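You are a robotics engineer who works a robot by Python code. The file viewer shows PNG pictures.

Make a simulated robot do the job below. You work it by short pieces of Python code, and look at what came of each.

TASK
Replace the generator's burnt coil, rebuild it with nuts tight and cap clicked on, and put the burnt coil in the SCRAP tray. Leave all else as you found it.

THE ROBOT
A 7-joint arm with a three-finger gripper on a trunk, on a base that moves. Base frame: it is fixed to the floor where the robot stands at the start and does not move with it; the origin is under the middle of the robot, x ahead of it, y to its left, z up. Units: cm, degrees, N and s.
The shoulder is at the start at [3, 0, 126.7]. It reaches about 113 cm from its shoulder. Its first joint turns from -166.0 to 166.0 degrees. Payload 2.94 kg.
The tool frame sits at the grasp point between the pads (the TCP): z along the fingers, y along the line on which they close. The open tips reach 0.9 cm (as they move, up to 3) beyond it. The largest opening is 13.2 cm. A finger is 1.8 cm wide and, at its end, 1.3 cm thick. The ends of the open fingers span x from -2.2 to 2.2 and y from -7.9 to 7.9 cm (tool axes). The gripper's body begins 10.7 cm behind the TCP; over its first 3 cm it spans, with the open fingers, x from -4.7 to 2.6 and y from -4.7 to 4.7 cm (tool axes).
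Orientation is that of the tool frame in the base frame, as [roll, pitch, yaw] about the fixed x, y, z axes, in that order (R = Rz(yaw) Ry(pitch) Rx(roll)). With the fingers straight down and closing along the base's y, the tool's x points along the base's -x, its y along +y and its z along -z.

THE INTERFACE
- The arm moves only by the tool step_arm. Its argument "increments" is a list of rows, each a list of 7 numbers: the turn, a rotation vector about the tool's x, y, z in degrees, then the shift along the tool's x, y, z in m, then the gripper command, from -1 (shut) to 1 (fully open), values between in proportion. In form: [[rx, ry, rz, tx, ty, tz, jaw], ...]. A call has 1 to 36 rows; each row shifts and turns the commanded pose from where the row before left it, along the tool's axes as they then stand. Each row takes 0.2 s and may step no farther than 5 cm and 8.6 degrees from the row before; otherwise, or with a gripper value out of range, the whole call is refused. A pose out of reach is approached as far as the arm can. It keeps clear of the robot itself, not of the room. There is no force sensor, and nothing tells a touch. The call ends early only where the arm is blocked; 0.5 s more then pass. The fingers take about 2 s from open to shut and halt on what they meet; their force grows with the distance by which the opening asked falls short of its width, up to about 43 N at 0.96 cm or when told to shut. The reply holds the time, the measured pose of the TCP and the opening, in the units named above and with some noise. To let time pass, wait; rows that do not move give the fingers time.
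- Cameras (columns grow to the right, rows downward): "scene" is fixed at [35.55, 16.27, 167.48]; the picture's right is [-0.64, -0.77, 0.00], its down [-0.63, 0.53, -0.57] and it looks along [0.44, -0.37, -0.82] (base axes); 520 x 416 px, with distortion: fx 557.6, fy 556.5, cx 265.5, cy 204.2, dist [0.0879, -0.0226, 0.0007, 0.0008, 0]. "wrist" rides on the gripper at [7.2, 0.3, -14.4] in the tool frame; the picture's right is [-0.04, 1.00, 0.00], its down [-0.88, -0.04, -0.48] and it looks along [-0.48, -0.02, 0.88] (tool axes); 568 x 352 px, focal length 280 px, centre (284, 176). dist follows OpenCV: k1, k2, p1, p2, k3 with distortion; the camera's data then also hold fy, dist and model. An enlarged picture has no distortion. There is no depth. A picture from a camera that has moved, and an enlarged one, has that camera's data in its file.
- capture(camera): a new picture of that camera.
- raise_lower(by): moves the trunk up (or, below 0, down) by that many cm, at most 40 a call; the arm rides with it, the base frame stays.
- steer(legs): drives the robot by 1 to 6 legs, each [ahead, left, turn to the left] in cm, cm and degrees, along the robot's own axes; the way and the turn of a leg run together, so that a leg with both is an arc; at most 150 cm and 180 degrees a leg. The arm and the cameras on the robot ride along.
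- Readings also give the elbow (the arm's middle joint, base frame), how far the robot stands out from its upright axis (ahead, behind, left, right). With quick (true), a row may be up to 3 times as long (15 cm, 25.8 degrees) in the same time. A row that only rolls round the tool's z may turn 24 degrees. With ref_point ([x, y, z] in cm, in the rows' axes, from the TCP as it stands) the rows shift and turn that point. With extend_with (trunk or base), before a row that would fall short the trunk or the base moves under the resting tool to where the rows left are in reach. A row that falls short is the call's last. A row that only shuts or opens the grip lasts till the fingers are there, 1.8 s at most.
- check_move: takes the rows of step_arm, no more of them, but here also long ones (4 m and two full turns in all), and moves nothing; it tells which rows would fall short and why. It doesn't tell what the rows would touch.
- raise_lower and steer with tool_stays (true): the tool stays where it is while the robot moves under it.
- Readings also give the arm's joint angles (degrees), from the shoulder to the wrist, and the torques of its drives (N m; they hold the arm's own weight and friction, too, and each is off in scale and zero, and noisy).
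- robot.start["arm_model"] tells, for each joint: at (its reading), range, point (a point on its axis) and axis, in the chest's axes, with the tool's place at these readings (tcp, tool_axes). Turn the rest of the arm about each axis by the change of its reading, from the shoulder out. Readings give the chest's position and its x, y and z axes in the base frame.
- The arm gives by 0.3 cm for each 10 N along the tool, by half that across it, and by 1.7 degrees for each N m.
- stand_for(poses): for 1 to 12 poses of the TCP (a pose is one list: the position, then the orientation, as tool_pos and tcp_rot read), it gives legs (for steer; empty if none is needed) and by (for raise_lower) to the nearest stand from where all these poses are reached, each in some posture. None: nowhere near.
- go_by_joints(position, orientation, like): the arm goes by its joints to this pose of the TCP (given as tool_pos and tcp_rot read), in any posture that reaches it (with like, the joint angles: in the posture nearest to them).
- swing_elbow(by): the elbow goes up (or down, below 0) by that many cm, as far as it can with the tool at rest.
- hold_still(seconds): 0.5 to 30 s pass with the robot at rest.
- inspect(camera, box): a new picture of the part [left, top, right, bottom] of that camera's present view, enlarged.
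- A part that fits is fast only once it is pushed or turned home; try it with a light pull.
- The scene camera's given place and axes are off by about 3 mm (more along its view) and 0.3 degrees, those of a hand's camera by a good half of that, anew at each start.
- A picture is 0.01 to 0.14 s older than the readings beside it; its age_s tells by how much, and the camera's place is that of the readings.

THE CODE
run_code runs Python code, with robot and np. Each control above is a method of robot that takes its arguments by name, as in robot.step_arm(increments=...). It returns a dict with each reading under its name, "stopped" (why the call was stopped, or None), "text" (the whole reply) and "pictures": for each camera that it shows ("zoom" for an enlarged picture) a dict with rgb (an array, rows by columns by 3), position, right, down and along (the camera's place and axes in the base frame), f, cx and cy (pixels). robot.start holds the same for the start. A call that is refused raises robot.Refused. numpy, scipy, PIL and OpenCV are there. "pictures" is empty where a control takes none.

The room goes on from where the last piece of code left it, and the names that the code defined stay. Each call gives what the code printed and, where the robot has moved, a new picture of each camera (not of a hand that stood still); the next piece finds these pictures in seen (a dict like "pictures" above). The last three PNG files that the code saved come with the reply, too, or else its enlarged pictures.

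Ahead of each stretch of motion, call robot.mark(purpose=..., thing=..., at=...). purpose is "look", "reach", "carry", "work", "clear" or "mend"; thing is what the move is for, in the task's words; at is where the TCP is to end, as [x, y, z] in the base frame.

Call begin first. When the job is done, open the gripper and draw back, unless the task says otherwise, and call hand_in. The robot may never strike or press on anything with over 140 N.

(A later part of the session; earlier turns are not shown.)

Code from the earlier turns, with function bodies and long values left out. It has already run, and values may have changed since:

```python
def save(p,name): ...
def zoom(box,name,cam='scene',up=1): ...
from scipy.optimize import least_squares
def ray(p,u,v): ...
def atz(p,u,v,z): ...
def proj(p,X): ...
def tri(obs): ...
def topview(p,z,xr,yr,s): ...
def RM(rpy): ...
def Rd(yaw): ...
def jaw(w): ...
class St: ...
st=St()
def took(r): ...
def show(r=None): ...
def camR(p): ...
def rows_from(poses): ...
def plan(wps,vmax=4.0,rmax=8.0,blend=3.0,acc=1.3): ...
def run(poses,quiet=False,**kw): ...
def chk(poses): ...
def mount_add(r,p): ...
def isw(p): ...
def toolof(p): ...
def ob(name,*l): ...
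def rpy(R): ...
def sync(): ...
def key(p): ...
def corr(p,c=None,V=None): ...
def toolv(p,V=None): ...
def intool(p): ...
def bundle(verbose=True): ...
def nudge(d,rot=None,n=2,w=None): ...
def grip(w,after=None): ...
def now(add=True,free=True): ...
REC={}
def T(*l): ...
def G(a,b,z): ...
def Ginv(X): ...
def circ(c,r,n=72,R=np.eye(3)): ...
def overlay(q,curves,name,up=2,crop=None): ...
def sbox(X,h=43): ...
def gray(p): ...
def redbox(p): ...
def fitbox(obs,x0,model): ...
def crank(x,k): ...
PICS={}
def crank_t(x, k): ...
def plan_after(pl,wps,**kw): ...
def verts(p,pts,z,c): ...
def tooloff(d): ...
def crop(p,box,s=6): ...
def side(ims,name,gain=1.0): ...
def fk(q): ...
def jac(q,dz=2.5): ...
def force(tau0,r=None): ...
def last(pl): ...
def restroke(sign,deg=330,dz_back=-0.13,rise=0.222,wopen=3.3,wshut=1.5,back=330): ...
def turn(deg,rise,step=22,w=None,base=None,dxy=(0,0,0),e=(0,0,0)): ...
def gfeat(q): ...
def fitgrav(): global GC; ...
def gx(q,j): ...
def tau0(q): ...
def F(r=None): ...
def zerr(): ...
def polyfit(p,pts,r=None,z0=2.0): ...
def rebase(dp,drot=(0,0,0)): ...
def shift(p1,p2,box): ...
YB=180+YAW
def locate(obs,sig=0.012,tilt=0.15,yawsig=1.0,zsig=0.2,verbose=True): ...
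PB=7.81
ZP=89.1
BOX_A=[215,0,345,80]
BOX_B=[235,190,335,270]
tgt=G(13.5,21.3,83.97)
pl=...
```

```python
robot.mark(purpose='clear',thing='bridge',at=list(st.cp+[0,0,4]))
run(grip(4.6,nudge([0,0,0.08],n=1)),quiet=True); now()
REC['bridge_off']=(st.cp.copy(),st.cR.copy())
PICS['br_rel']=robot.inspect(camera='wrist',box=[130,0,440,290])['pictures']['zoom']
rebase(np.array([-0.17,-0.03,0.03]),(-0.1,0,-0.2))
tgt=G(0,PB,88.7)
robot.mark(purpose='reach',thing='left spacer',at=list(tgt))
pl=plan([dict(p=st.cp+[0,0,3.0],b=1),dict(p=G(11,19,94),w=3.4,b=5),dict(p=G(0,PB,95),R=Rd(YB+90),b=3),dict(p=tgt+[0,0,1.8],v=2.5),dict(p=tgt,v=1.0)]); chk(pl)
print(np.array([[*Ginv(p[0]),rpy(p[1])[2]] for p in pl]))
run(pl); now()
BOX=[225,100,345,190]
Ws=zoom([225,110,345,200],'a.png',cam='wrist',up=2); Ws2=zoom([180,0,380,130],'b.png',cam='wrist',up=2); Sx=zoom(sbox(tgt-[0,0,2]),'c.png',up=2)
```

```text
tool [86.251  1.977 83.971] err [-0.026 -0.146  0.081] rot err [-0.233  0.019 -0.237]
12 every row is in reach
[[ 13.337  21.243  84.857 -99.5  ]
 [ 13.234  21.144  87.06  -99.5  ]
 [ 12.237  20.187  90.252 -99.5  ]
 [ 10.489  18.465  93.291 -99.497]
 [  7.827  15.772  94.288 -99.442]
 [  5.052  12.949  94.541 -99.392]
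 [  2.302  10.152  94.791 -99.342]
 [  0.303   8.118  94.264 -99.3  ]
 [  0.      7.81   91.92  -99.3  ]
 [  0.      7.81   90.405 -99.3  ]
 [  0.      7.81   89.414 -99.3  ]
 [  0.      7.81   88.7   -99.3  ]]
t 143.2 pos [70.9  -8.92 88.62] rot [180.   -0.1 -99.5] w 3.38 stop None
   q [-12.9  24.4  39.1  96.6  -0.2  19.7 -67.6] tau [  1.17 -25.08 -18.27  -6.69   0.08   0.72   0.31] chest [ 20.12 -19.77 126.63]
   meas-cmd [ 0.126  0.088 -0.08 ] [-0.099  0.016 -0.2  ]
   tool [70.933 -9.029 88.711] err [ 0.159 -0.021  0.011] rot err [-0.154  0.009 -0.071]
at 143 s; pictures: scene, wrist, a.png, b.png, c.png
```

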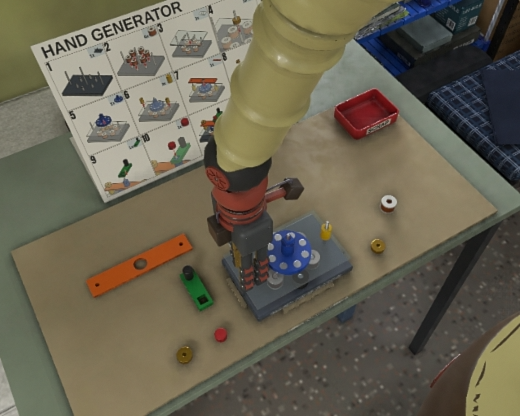

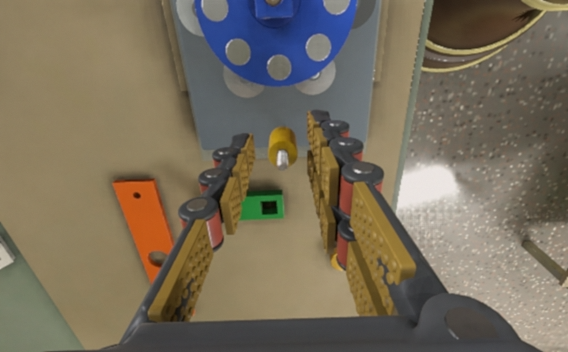

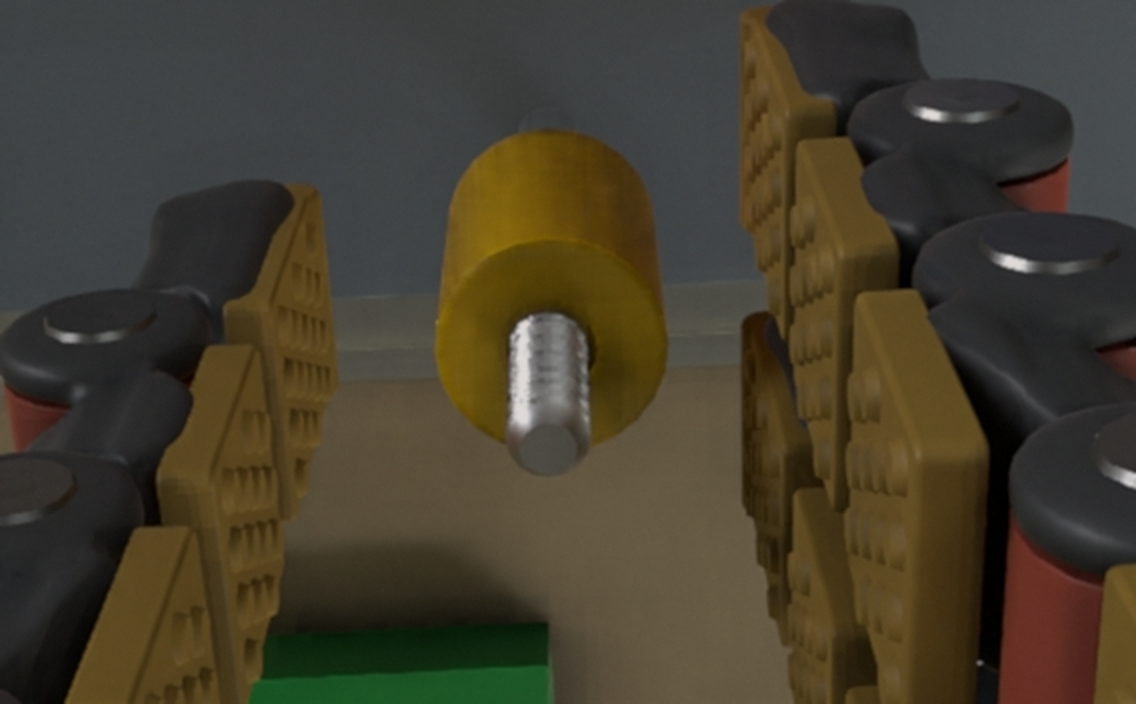

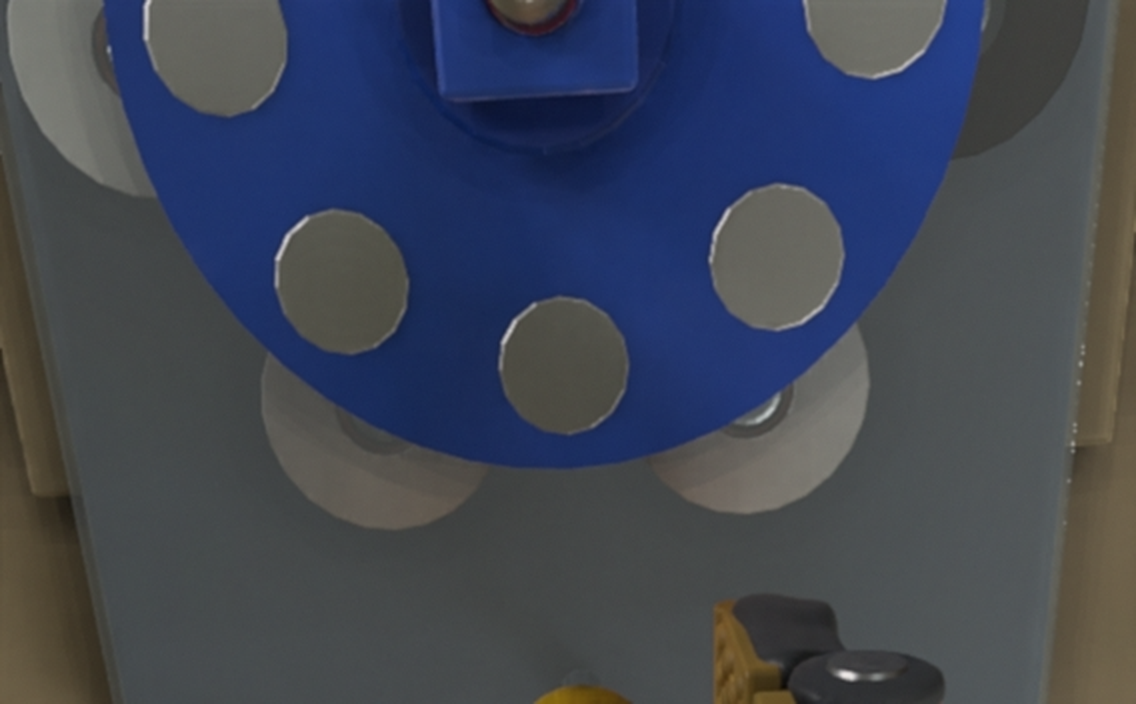

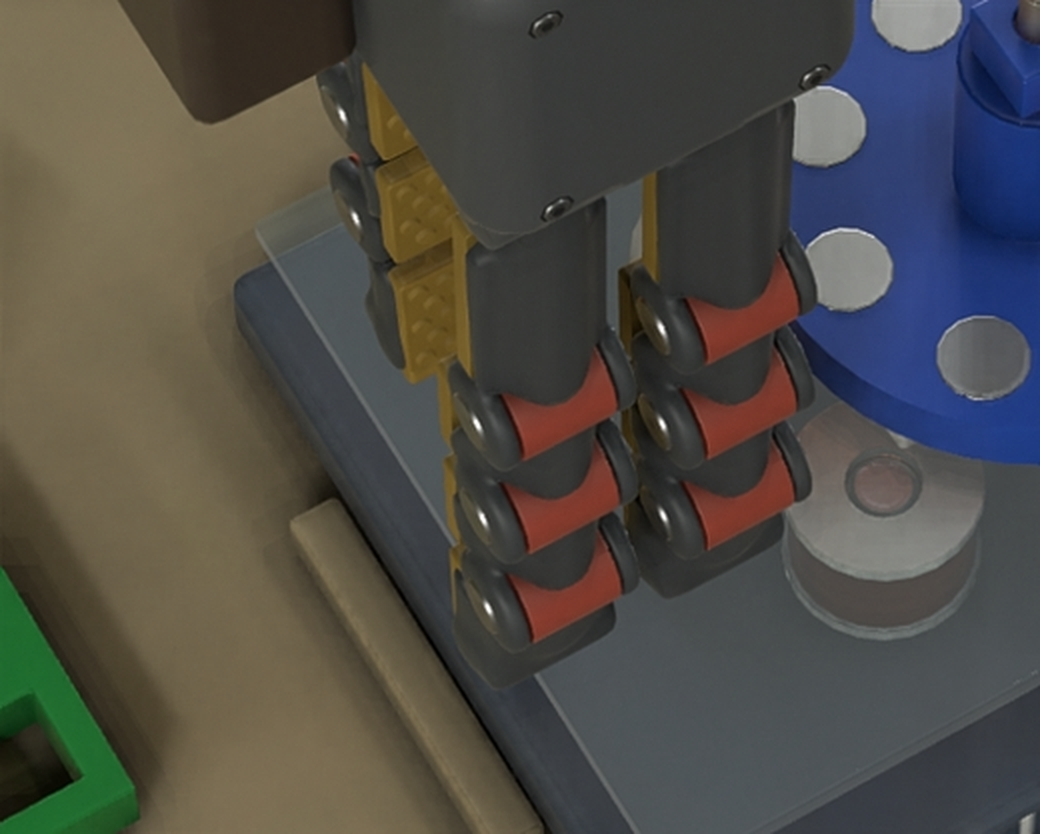

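```python
from scipy.ndimage import map_coordinates, gaussian_filter
def edges(img,uv,nrm,k):
    s=np.arange(-k,k+.01,.25); P=uv[:,None,:]+nrm[:,None,:]*s[None,:,None]-.5
    prof=np.stack([map_coordinates(img[...,c],[P[...,1],P[...,0]],order=1,mode='nearest') for c in range(3)],-1)
    g=np.linalg.norm(np.gradient(prof,axis=1),axis=-1); g=g*np.exp(-.5*(s/(k*1.2))**2); i=g.argmax(1)
    return s[i],g.max(1)
def fitcurves(q,model,x0,ks=(6,3,2),prior=None,name=None,up=2):
    """model(x) -> list of 3D polylines; snaps them to the picture's edges"""
    img=gaussian_filter(np.sqrt(np.asarray(q['rgb']).astype(float)),(0.8,0.8,0)); x=np.array(x0,float); H,Wd=img.shape[:2]
    for k in ks:
        C=[proj(q,c) for c in model(x)]; uv=np.vstack(C); tg=np.vstack([np.gradient(c,axis=0) for c in C]); n=np.stack([tg[:,1],-tg[:,0]],1); n/=np.linalg.norm(n,axis=1)[:,None]
        d,g=edges(img,uv,n,k); tgt=uv+n*d[:,None]; ok=(uv[:,0]>2)&(uv[:,0]<Wd-2)&(uv[:,1]>2)&(uv[:,1]<H-2)&(g>0.25*np.median(g))
        def res(y):
            r=((np.vstack([proj(q,c) for c in model(y)])-tgt)*n).sum(1)[ok]
            return r if prior is None else np.r_[r,(y-np.array(x0))/np.array(prior)]
        s=least_squares(res,x,loss='cauchy',f_scale=0.5); x=s.x
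    if name: overlay(q,model(x),name,up=up)
    return x,float(np.median(np.abs(s.fun)))
def arc(c,r,a0=0,a1=360,n=None):
    t=np.radians(np.linspace(a0,a1,n or max(6,int(abs(a1-a0)/6)))); return np.array(c,float)+np.stack([np.cos(t),np.sin(t),0*t],1)*r
def cylmodel(h,top=((-150,150),),bot=((-70,70),)):
    return lambda x:[arc(x[:3],x[3],*a) for a in top]+[arc(x[:3]+[0,0,h],x[3],*a) for a in bot]
q=intool(Ws); c=atz(q,552/2,347/2,1.27); print(c,atz(q,548/2,450/2,-0.42))
print(fitcurves(q,lambda x:cylmodel(x[3])(np.r_[x[:2],1.27,x[2]]),[c[0],c[1],0.9,2.6],name='a.png'))
```

```text
[0.148 0.146 1.27 ] [ 0.119  0.111 -0.42 ]
(array([0.135, 0.148, 0.892, 2.55 ]), 0.2371932119287487)
at 143 s; pictures: a.png
```

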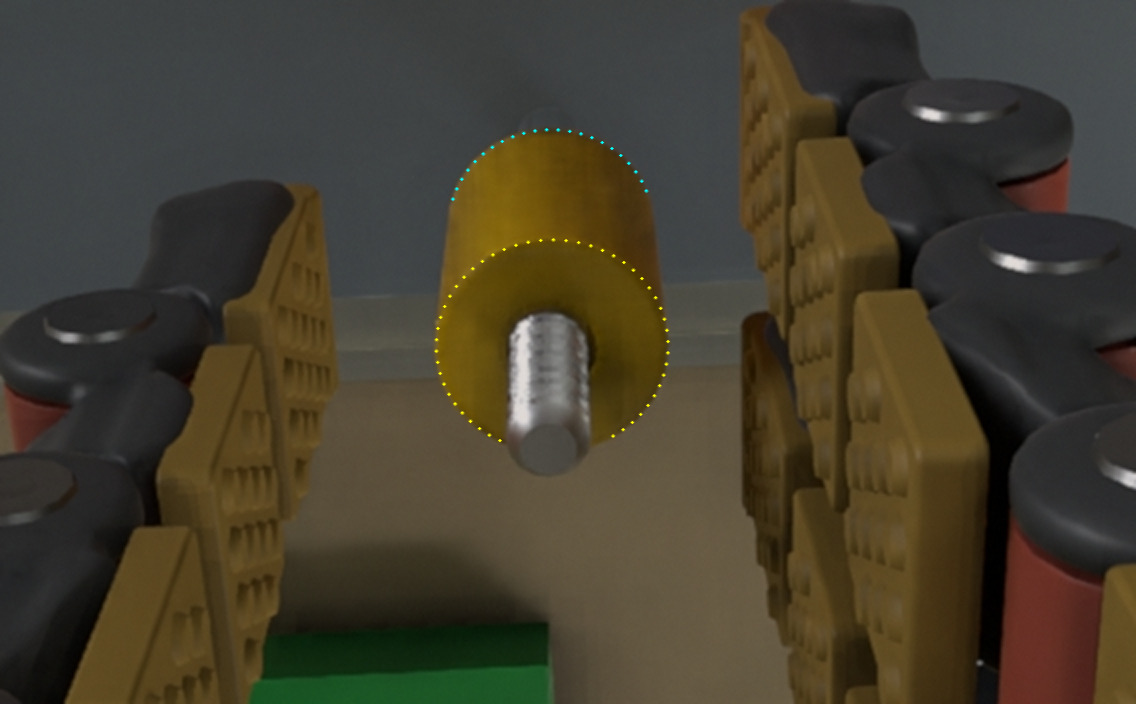

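```python
run(grip(0.9,nudge([0.13,0.07,0],n=1))); now(free=False); print(F())
REC['spL_on']=(st.cp.copy(),st.cR.copy()); PICS['spL_on']=zoom([225,100,345,190],'a.png',cam='wrist',up=1)
tgt=G(2.5,22.5,84.8)
robot.mark(purpose='carry',thing='left spacer',at=list(tgt))
pl=plan([dict(p=st.cp+[0,0,4.6],v=1.3,b=.2),dict(p=st.cp+[0,0,6.3],v=2.5,b=1.5),dict(p=G(2.5,22.5,93),R=Rd(YB+90),b=4),dict(p=tgt+[0,0,1.2],v=3),dict(p=tgt,v=0.5)])
print(np.array([[*Ginv(p[0]),rpy(p[1])[2]] for p in pl]))
run(pl); now(free=False); print(F())
PICS['spL_dn']=zoom([225,100,345,190],'b.png',cam='wrist',up=1); Sx=zoom([205,225,291,294],'c.png',up=2)
```

```text
t 145.0 pos [70.97 -9.14 88.85] rot [-179.8    0.2  -99.4] w 1.63 stop None
   q [-12.6  24.1  39.3  96.8   0.5  19.2 -68.4] tau [  1.46 -24.41 -18.71  -7.2    0.19   0.82   0.16] chest [ 20.08 -19.78 126.64]
   meas-cmd [ 0.286 -0.015  0.15 ] [ 0.165 -0.23  -0.1  ]
   tool [70.793 -9.096 88.614] err [ 0.108  0.028 -0.086] rot err [ 0.137 -0.287 -0.11 ]
[ 0.428 -0.194 -0.823]
[[ -0.07    7.68   89.534 -99.3  ]
 [ -0.07    7.68   90.752 -99.3  ]
 [ -0.07    7.68   91.971 -99.3  ]
 [ -0.07    7.68   93.189 -99.3  ]
 [ -0.025   7.938  94.799 -99.3  ]
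 [  0.451  10.685  94.594 -99.3  ]
 [  1.077  14.294  94.107 -99.3  ]
 [  1.712  17.956  93.613 -99.3  ]
 [  2.282  21.24   92.629 -99.3  ]
 [  2.494  22.466  90.171 -99.3  ]
 [  2.5    22.5    87.651 -99.3  ]
 [  2.5    22.5    86.224 -99.3  ]
 [  2.5    22.5    85.69  -99.3  ]
 [  2.5    22.5    85.222 -99.3  ]
 [  2.5    22.5    84.8   -99.3  ]]
t 148.6 pos [75.72  5.21 84.81] rot [179.8   0.1 -99.5] w 1.63 stop None
   q [-25.2  37.6  34.6  81.4   0.6  26.3 -55.9] tau [  1.97 -30.11 -19.61  -7.49   0.12   0.7    0.21] chest [ 20.06 -19.63 126.66]
   meas-cmd [0.105 0.125 0.01 ] [ 0.131  0.181 -0.2  ]
   tool [75.75   5.059 84.823] err [ 0.134 -0.026  0.023] rot err [ 0.158  0.275 -0.1  ]
[-0.008  0.399  0.694]
at 149 s; pictures: scene, wrist, a.png, b.png, c.png
```

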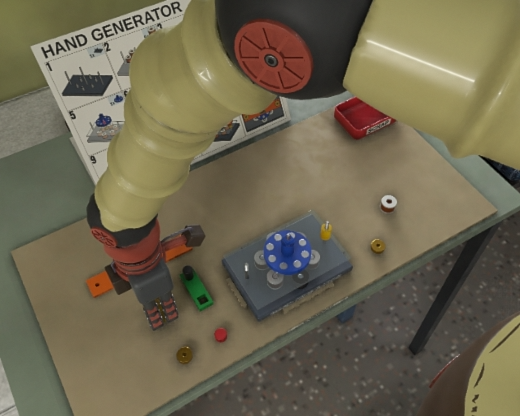

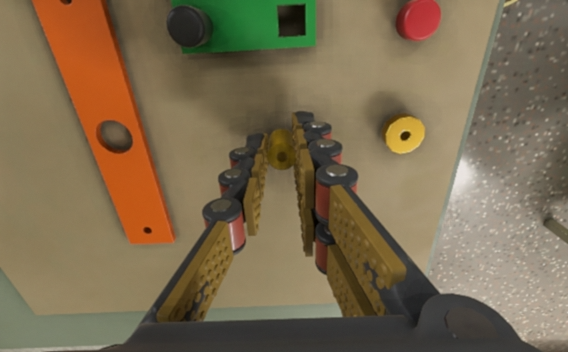

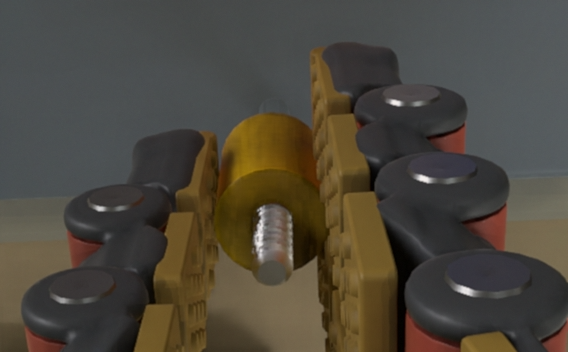

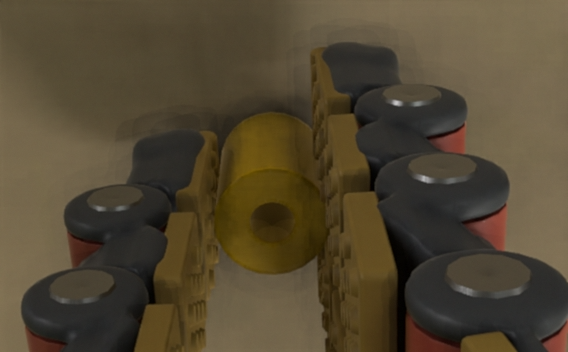

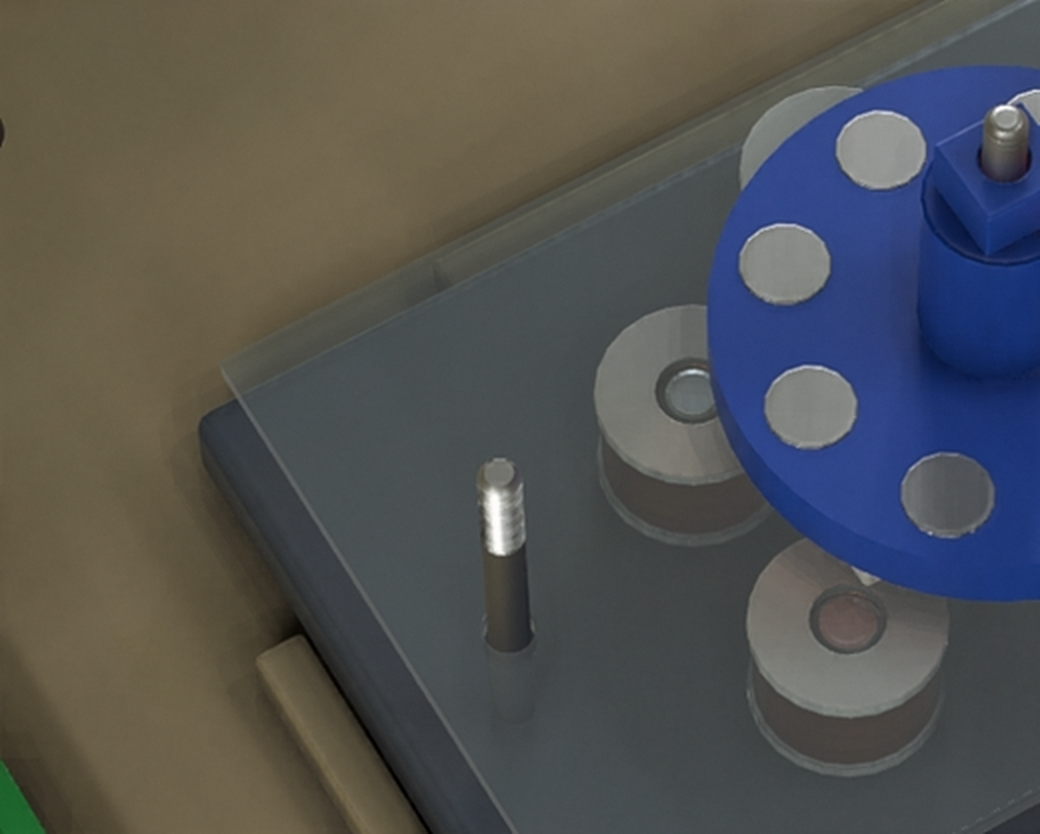

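```python
REC['spL_off']=(st.cp.copy(),st.cR.copy())
robot.mark(purpose='clear',thing='left spacer',at=list(st.cp+[0,0,4]))
run(grip(3.2),quiet=True); now()
PICS['spL_rel']=zoom([225,100,345,190],'b.png',cam='wrist',up=1)
rebase(np.array([0.13,0.02,0.0]))
tgt=G(0,-PB,88.7)
robot.mark(purpose='reach',thing='right spacer',at=list(tgt))
pl=plan([dict(p=st.cp+[0,0,3.5],b=1),dict(p=G(2.2,19,96.5),b=5),dict(p=G(0,-PB,96.8),R=Rd(YB+90),b=3),dict(p=tgt+[0,0,1.8],v=2.5),dict(p=tgt,v=1.0)])
print(np.array([[*Ginv(p[0]),rpy(p[1])[2]] for p in pl]))
run(pl); now()
Ws=zoom([225,110,345,200],'a.png',cam='wrist',up=2); Ws2=zoom([205,190,365,320],'c.png',cam='wrist',up=2)
```

```text
tool [75.717  4.994 84.834] err [ 0.101 -0.091  0.034] rot err [ 0.098  0.329 -0.104]
[[  2.625  22.541  85.72  -99.3  ]
 [  2.621  22.505  87.89  -99.3  ]
 [  2.481  21.338  91.084 -99.3  ]
 [  2.271  19.462  94.501 -99.3  ]
 [  1.966  16.115  96.39  -99.3  ]
 [  1.643  12.214  96.576 -99.3  ]
 [  1.322   8.303  96.62  -99.3  ]
 [  1.001   4.392  96.663 -99.3  ]
 [  0.68    0.48   96.707 -99.3  ]
 [  0.359  -3.431  96.751 -99.3  ]
 [  0.094  -6.67   96.348 -99.3  ]
 [  0.002  -7.792  94.251 -99.3  ]
 [ -0.     -7.81   91.853 -99.3  ]
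 [ -0.     -7.81   90.384 -99.3  ]
 [ -0.     -7.81   89.403 -99.3  ]
 [ -0.     -7.81   88.7   -99.3  ]]
t 153.1 pos [ 68.23 -24.51  88.7 ] rot [179.6   0.1 -99.3] w 3.14 stop None
   q [  5.8  20.5  42.4 100.2   0.7  16.8 -87.1] tau [  1.8  -22.68 -17.7   -5.97   0.23   0.73   0.15] chest [ 20.16 -19.97 126.58]
   meas-cmd [-0.02  -0.088  0.   ] [0.163 0.379 0.   ]
   tool [ 68.419 -24.5    88.465] err [ 0.168 -0.078 -0.235] rot err [ 0.17   0.255 -0.211]
at 153 s; pictures: scene, wrist, b.png, a.png, c.png
```

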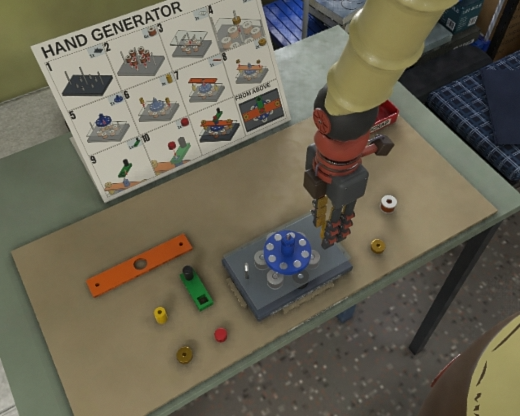

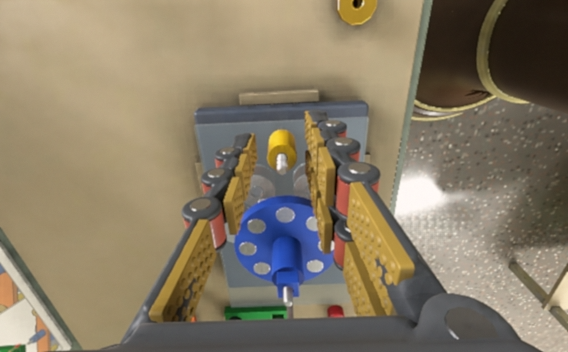

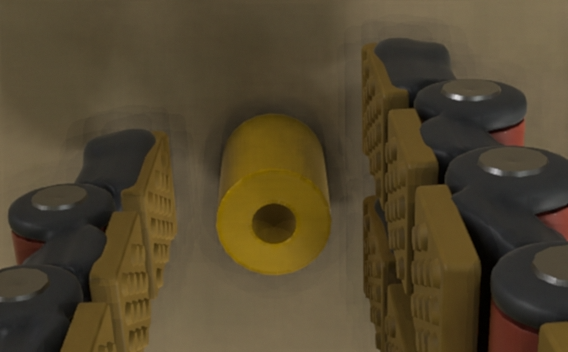

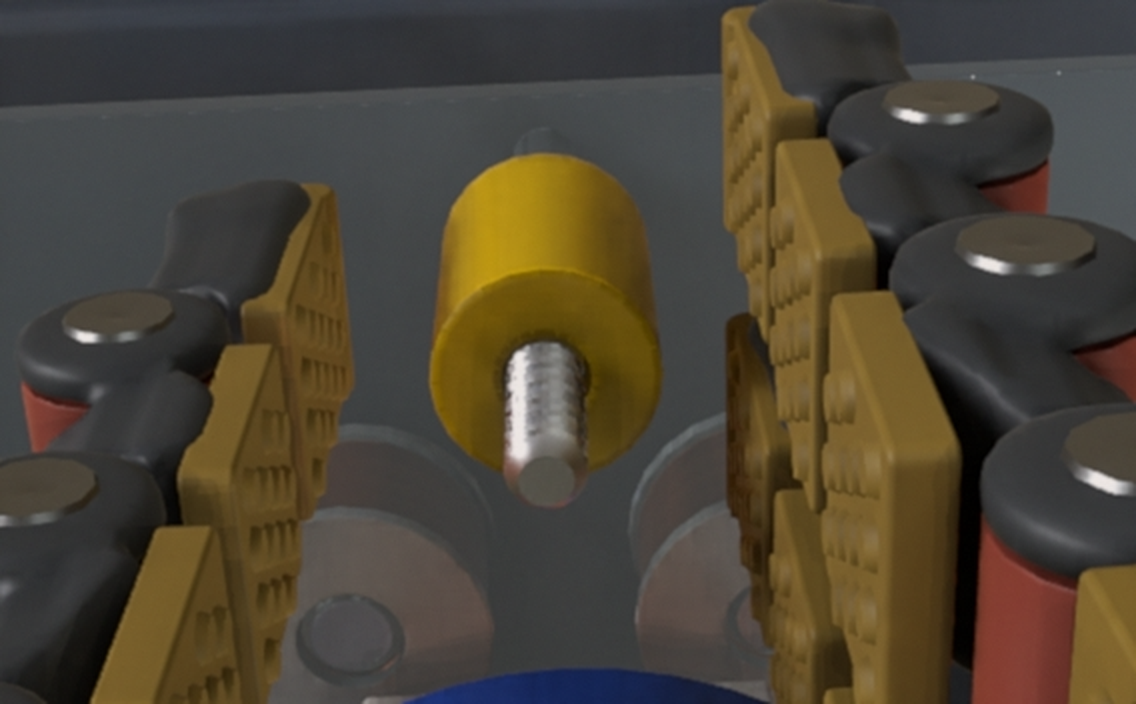

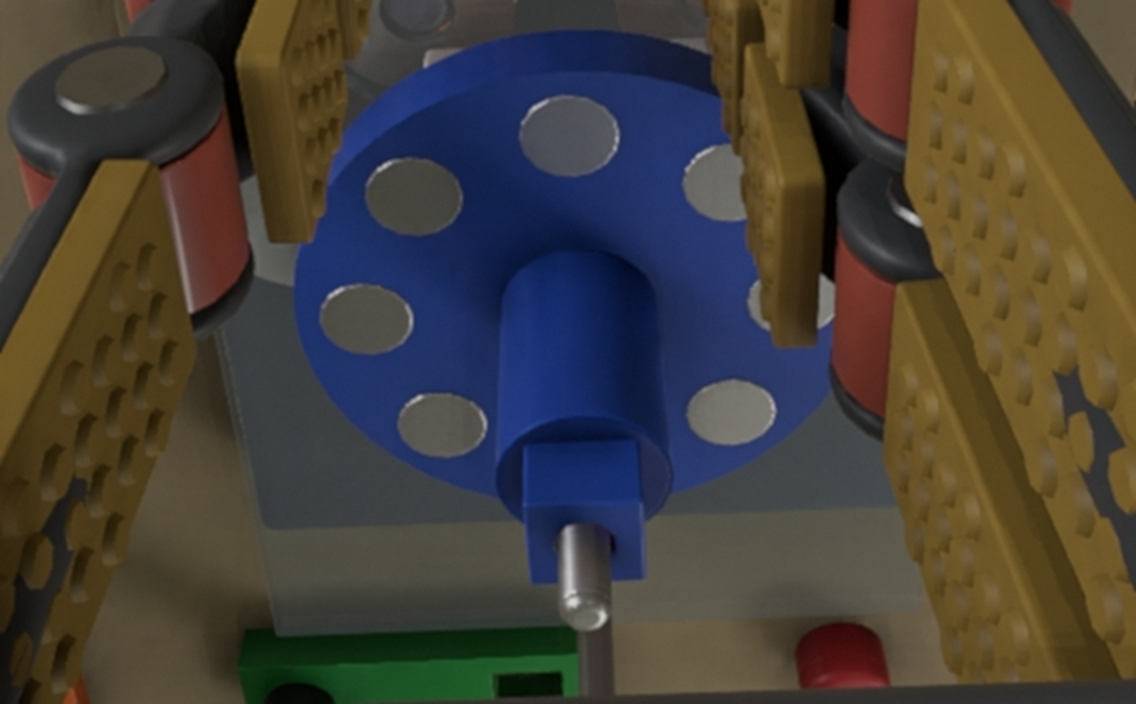

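```python
q=intool(Ws); c=atz(q,546/2,374/2,1.25)
x,e=fitcurves(q,lambda x:cylmodel(2.55)(np.r_[x,0.892]),c); print(x,e)
locate([(Ws,546,481,(0,-PB,ZP)),(Ws2,585,614,(0,0,91.65))])
x,e=fitcurves(q,lambda x:cylmodel(2.55)(np.r_[x,1.24,0.892]),c[:2]); print(x,e)
run(grip(0.9,nudge([x[0],x[1]-0.08,0],n=1))); now(free=False); print(F())
REC['spR_on']=(st.cp.copy(),st.cR.copy()); PICS['spR_on']=zoom([225,100,345,190],'a.png',cam='wrist',up=1)
tgt=G(2.5,-15.3,84.8)
robot.mark(purpose='carry',thing='right spacer',at=list(tgt))
pl=plan([dict(p=st.cp+[0,0,4.6],v=1.3,b=.2),dict(p=st.cp+[0,0,6.3],v=2.5,b=1.5),dict(p=G(2.5,-15.3,94),R=Rd(YB+90),b=4),dict(p=tgt+[0,0,1.2],v=3),dict(p=tgt,v=0.5)])
run(pl); now(free=False); print(F())
PICS['spR_dn']=zoom([225,100,345,190],'b.png',cam='wrist',up=1); Wside4=zoom([180,190,400,325],'c.png',cam='wrist',up=2)
```

```text
[-0.049  0.092  1.153] 0.2793040836774356
tool in generator [ 0.081 -8.001 88.81 ] [179.722   0.161 -89.995] corr [-0.098 -0.141  0.345  0.036 -0.001  0.216] res [-0.    -0.002  0.     0.002]
[-0.089  0.096] 0.2580653869973578
t 154.4 pos [ 68.29 -24.43  88.72] rot [179.7   0.1 -99.3] w 1.65 stop None
   q [  5.7  20.5  42.3 100.3   0.6  16.9 -86.8] tau [  1.55 -21.7  -17.81  -6.7    0.03   0.7    0.18] chest [ 20.14 -19.96 126.59]
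   meas-cmd [ 0.041 -0.098  0.02 ] [0.147 0.28  0.   ]
   tool [ 68.33  -24.484  88.615] err [ 0.081 -0.152 -0.085] rot err [ 0.071  0.152 -0.172]
[0.065 1.369 0.928]
t 158.2 pos [ 69.35 -32.16  84.63] rot [179.7   0.1 -99.3] w 1.65 stop None
   q [ 14.7  27.2  42.6  94.1   0.5  16.1 -95.8] tau [  1.16 -23.09 -18.37  -5.95   0.12   0.8    0.09] chest [ 20.09 -20.06 126.58]
   meas-cmd [-0.157  0.058 -0.17 ] [0.147 0.28  0.   ]
   tool [ 69.545 -32.313  84.707] err [ 0.038 -0.095 -0.093] rot err [ 0.184  0.233 -0.057]
[0.354 0.239 0.973]
at 158 s; pictures: scene, wrist, a.png, b.png, c.png
```

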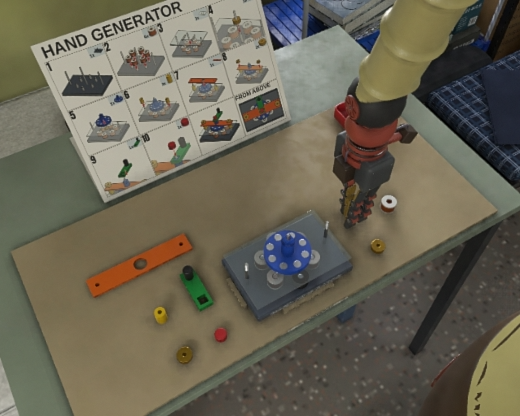

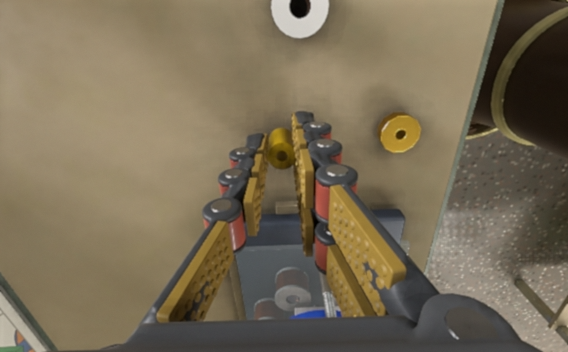

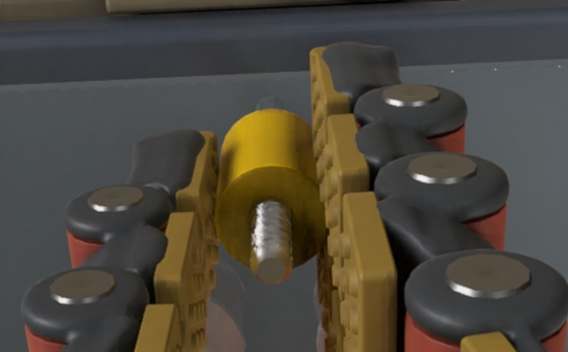

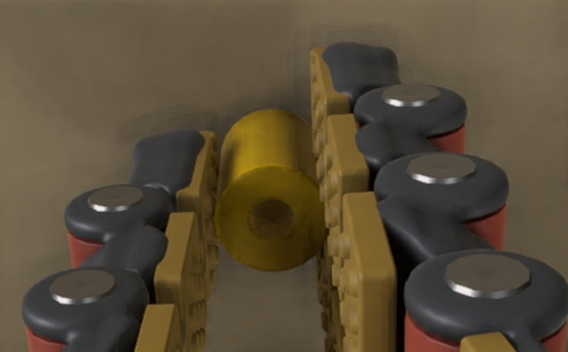

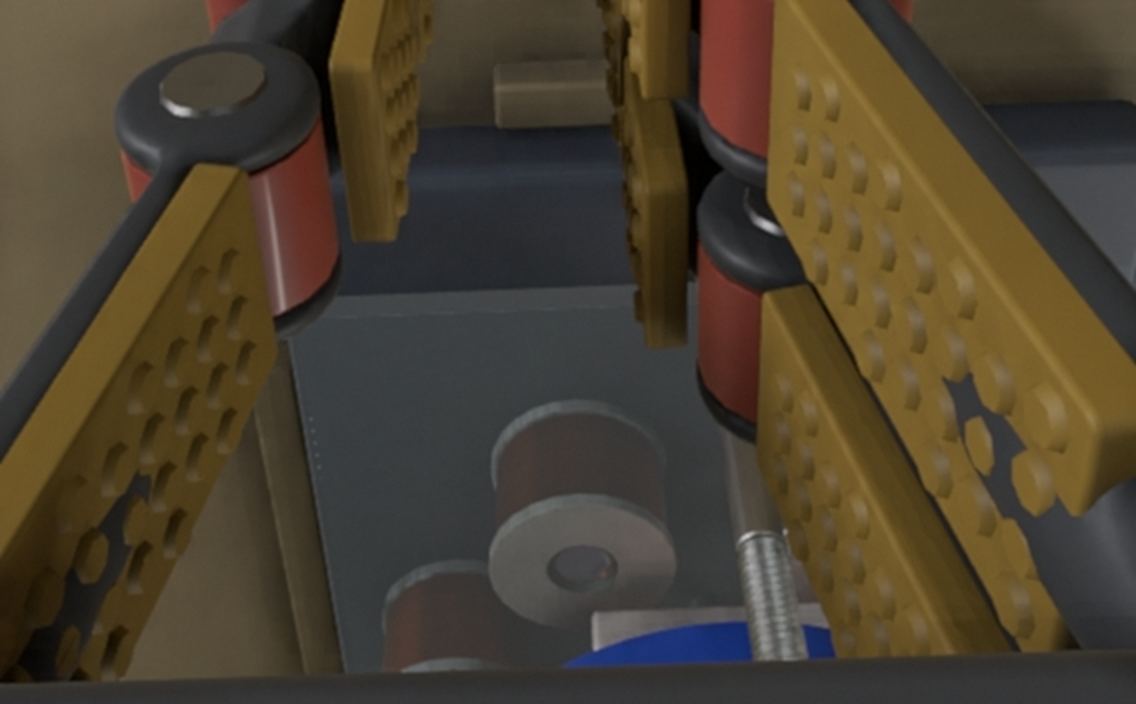

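```python
REC['spR_off']=(st.cp.copy(),st.cR.copy())
robot.mark(purpose='clear',thing='right spacer',at=list(st.cp+[0,0,4]))
run(grip(3.2),quiet=True); now()
PICS['spR_rel']=zoom([225,100,345,190],'b.png',cam='wrist',up=1); PICS['spare1']=robot.inspect(camera='wrist',box=[240,0,360,70])['pictures']['zoom']
tgt=G(0,0,90.6)
robot.mark(purpose='reach',thing='rotor',at=list(tgt))
pl=plan([dict(p=st.cp+[0,0,4],b=1),dict(p=G(2.2,-13.5,96.5),b=5,w=3.6),dict(p=G(0,0,97.3),R=Rd(YB+90),b=2.5),dict(p=tgt+[0,0,1.8],v=2.5),dict(p=tgt,v=1.0)])
print(np.array([[*Ginv(p[0]),rpy(p[1])[2]] for p in pl]))
run(pl); now()
Ws=zoom([215,110,345,200],'a.png',cam='wrist',up=2); Ws2=zoom([130,0,440,290],'c.png',cam='wrist',up=2)
WpR=robot.inspect(camera='wrist',box=BOX_A)['pictures']['zoom']; WpL=robot.inspect(camera='wrist',box=BOX_B)['pictures']['zoom']
```

```text
tool [ 69.657 -32.304  84.666] err [ 0.15  -0.086 -0.134] rot err [ 0.113  0.326 -0.183]
[[  2.5   -15.3    85.716 -99.3  ]
 [  2.5   -15.3    87.877 -99.3  ]
 [  2.406 -14.734  91.219 -99.3  ]
 [  2.19  -13.428  94.868 -99.3  ]
 [  1.65  -10.127  96.682 -99.3  ]
 [  1.022  -6.272  96.928 -99.3  ]
 [  0.415  -2.544  97.149 -99.3  ]
 [  0.036  -0.221  96.096 -99.3  ]
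 [  0.      0.     93.736 -99.3  ]
 [  0.      0.     92.279 -99.3  ]
 [  0.      0.     91.301 -99.3  ]
 [  0.      0.     90.6   -99.3  ]]
t 162.0 pos [ 69.44 -16.69  90.6 ] rot [179.6   0.  -99.3] w 3.63 stop None
   q [ -4.   19.1  41.4  99.8   0.5  19.7 -77.1] tau [  1.88 -22.46 -17.62  -7.4    0.11   0.72   0.15] chest [ 20.08 -19.78 126.58]
   meas-cmd [-0.072  0.025  0.   ] [ 0.065  0.395 -0.   ]
   tool [ 69.446 -16.781  90.507] err [-0.067 -0.066 -0.093] rot err [ 0.038  0.324 -0.086]
at 162 s; pictures: scene, wrist, b.png, a.png, c.png
```

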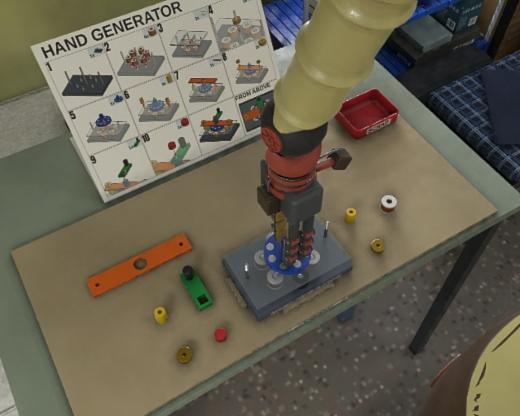

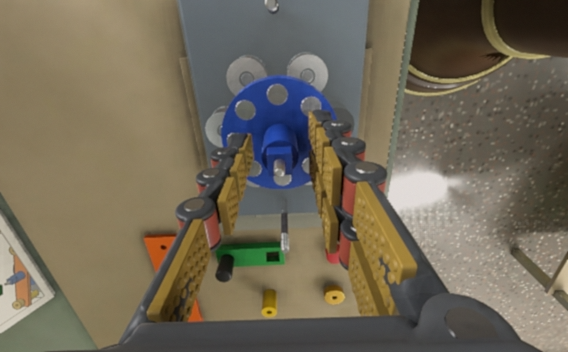

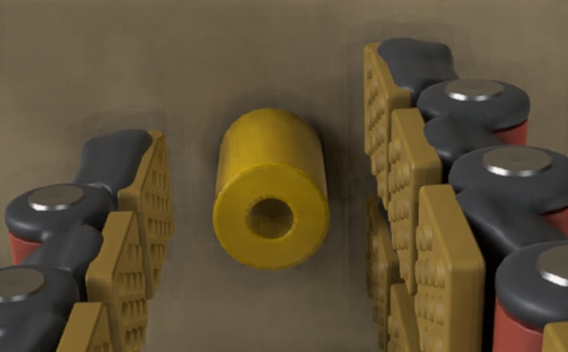

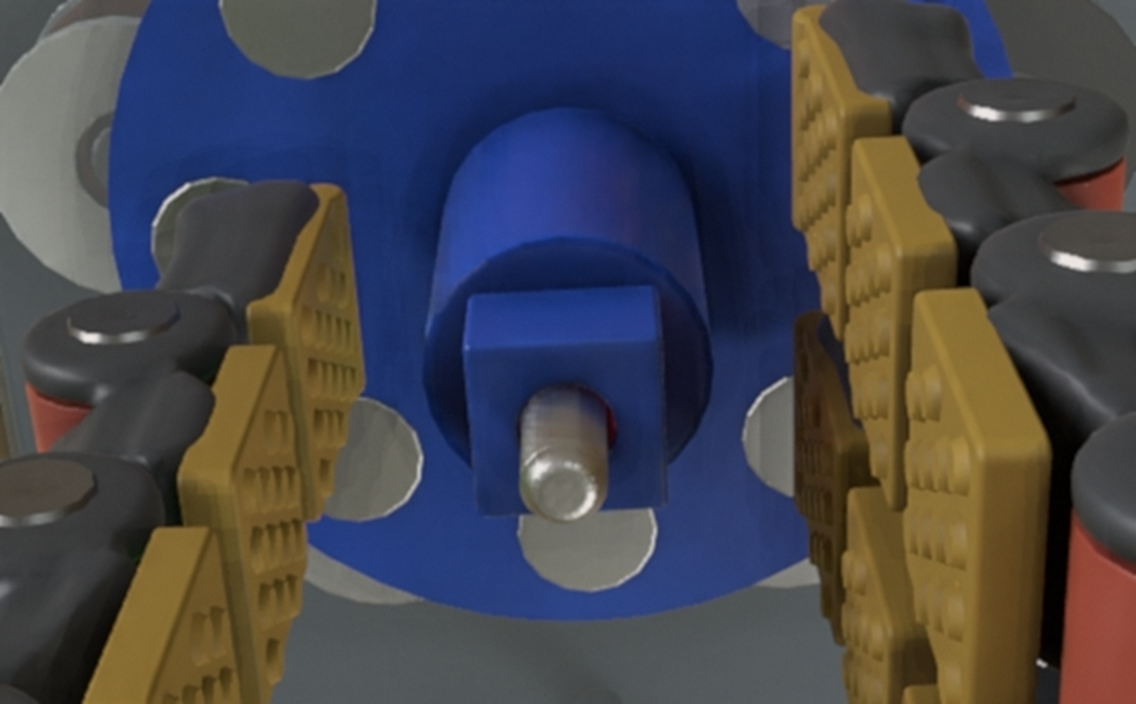

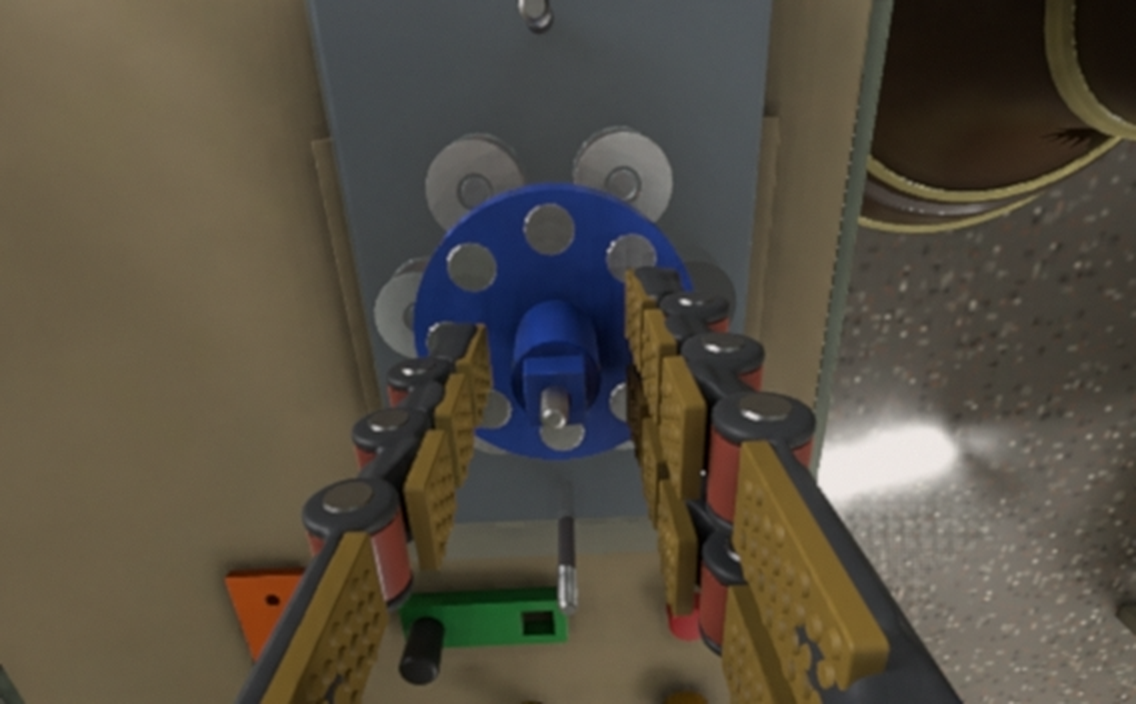

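```python
def findcirc(p,X,r,a=((0,360),),ks=(8,4,2),name=None):
    """centre (2x px) of a level circle near tool point X"""
    q=intool(p); x,e=fitcurves(q,lambda x:[arc([x[0],x[1],X[2]],x[2],*aa) for aa in a],[X[0],X[1],r],ks=ks,prior=[1,1,.02],name=name); u,v=proj(q,[x[0],x[1],X[2]])*2; return u,v,x,e
side([np.asarray(WpR['rgb']),np.asarray(WpL['rgb'])],'b.png')
q=intool(Ws); c=atz(q,569/2,368/2,0.95); print(c,atz(q,563/2,495/2,-1.05))
x,e=fitcurves(q,lambda x:[arc(x[:3],x[3],-125,125)],[c[0],c[1],0.95,1.1],prior=[1,1,.001,1],name='a.png'); print(x,e)
```

```text
[ 0.126 -0.022  0.95 ] [ 0.105 -0.054 -1.05 ]
[ 0.082 -0.03   0.95   1.099] 0.24055165379958945
at 162 s; pictures: b.png, a.png
```

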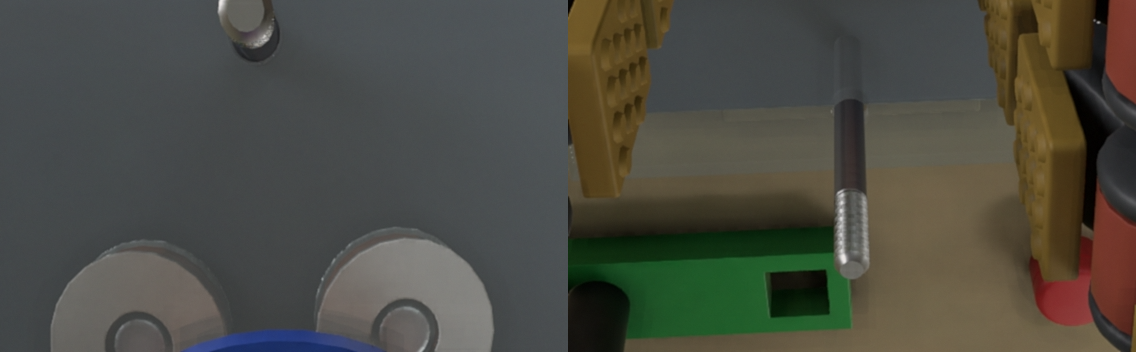

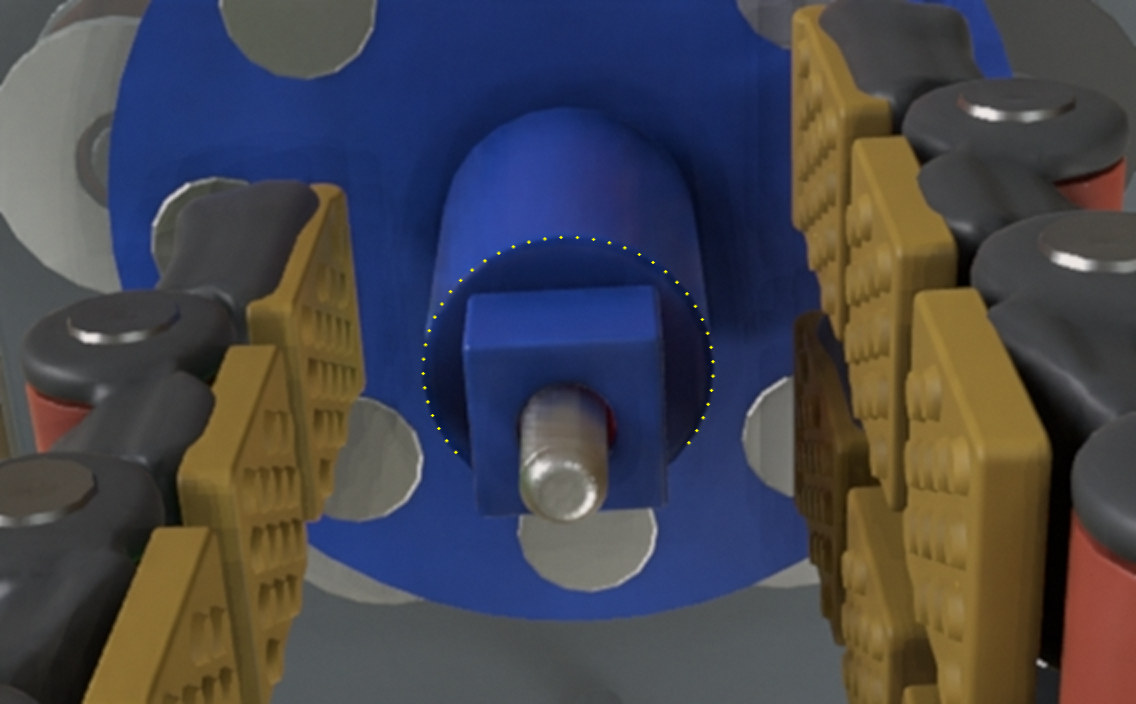

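```python
locate([(WpR,490,24,(0,-PB,ZP)),(WpL,568,540,(0,PB,ZP)),(Ws,563,495,(0,0,91.65))])
rebase(np.array([0.0,-0.04,-0.03]),(0.12,0.28,-0.08))
pl=[(tooloff([0.09,-0.1,0]),Rd(YB+90),st.cw)]
run(grip(1.2,pl)); now(free=False); print(F())
REC['rot_on']=(st.cp.copy(),st.cR.copy()); PICS['rot_on']=zoom([215,110,345,200],'a.png',cam='wrist',up=1)
PICS['rot_on_R']=robot.inspect(camera='wrist',box=BOX_A)['pictures']['zoom']; PICS['rot_on_L']=robot.inspect(camera='wrist',box=BOX_B)['pictures']['zoom']
tgt=G(17,-16.3,85.92)
robot.mark(purpose='carry',thing='rotor',at=list(tgt))
pl=plan([dict(p=st.cp+[0,0,6.3],v=1.3,b=.2),dict(p=st.cp+[0,0,8.2],v=2.5,b=1.5),dict(p=G(17,-16.3,96),R=Rd(YB+90),b=5),dict(p=tgt+[0,0,1.4],v=3),dict(p=tgt,v=0.5)]); chk(pl)
print(np.array([[*Ginv(p[0]),rpy(p[1])[2]] for p in pl]))
run(pl); now(free=False); print(F())
PICS['rot_dn']=zoom([215,110,345,200],'b.png',cam='wrist',up=1); S11=zoom([245,222,331,291],'c.png',up=2)
```

```text
tool in generator [-0.053  0.142 90.471] [179.691  -0.376 -90.115] corr [ 0.002  0.217 -0.036 -0.361 -0.016 -0.029] res [-0.001 -0.005 -0.002 -0.014  0.003  0.021]
t 164.4 pos [ 69.39 -16.78  90.51] rot [-179.6    0.2  -99.4] w 2.04 stop None
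   q [ -3.8  18.9  41.6 100.    0.3  18.9 -77.1] tau [  1.92 -22.64 -18.05  -6.13   0.16   1.     0.18] chest [ 20.08 -19.77 126.57]
   meas-cmd [-0.206  0.08  -0.059] [ 0.132 -0.427 -0.101]
   tool [ 69.505 -16.865  90.514] err [-0.091 -0.005 -0.055] rot err [ 0.14  -0.267 -0.092]
[ 1.104  0.169 -0.753]
19 every row is in reach
[[  0.106  -0.13   91.442 -99.3  ]
 [  0.106  -0.13   92.699 -99.3  ]
 [  0.106  -0.13   93.956 -99.3  ]
 [  0.106  -0.13   95.214 -99.3  ]
 [  0.106  -0.13   96.471 -99.3  ]
 [  0.114  -0.137  98.011 -99.3  ]
 [  1.789  -1.74   98.494 -99.3  ]
 [  4.47   -4.306  98.054 -99.3  ]
 [  7.245  -6.963  97.599 -99.3  ]
 [ 10.02   -9.619  97.144 -99.3  ]
 [ 12.795 -12.275  96.689 -99.3  ]
 [ 15.449 -14.815  95.878 -99.3  ]
 [ 16.8   -16.109  93.613 -99.3  ]
 [ 17.    -16.3    90.74  -99.3  ]
 [ 17.    -16.3    88.424 -99.3  ]
 [ 17.    -16.3    87.324 -99.3  ]
 [ 17.    -16.3    86.84  -99.3  ]
 [ 17.    -16.3    86.356 -99.3  ]
 [ 17.    -16.3    85.92  -99.3  ]]
t 169.3 pos [ 83.91 -35.53  86.01] rot [-179.7    0.2  -99.4] w 2.04 stop None
   q [ 14.3  40.4  32.7  75.    0.4  31.3 -95.3] tau [  1.41 -31.4  -21.4   -9.68   0.05   0.9    0.3 ] chest [ 20.23 -20.06 126.48]
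   meas-cmd [0.255 0.018 0.09 ] [ 0.149 -0.329 -0.101]
   tool [ 83.778 -35.638  86.083] err [ 0.123 -0.09   0.163] rot err [ 0.046 -0.286 -0.073]
[ 0.75   0.506 -0.802]
at 169 s; pictures: scene, wrist, a.png, b.png, c.png
```

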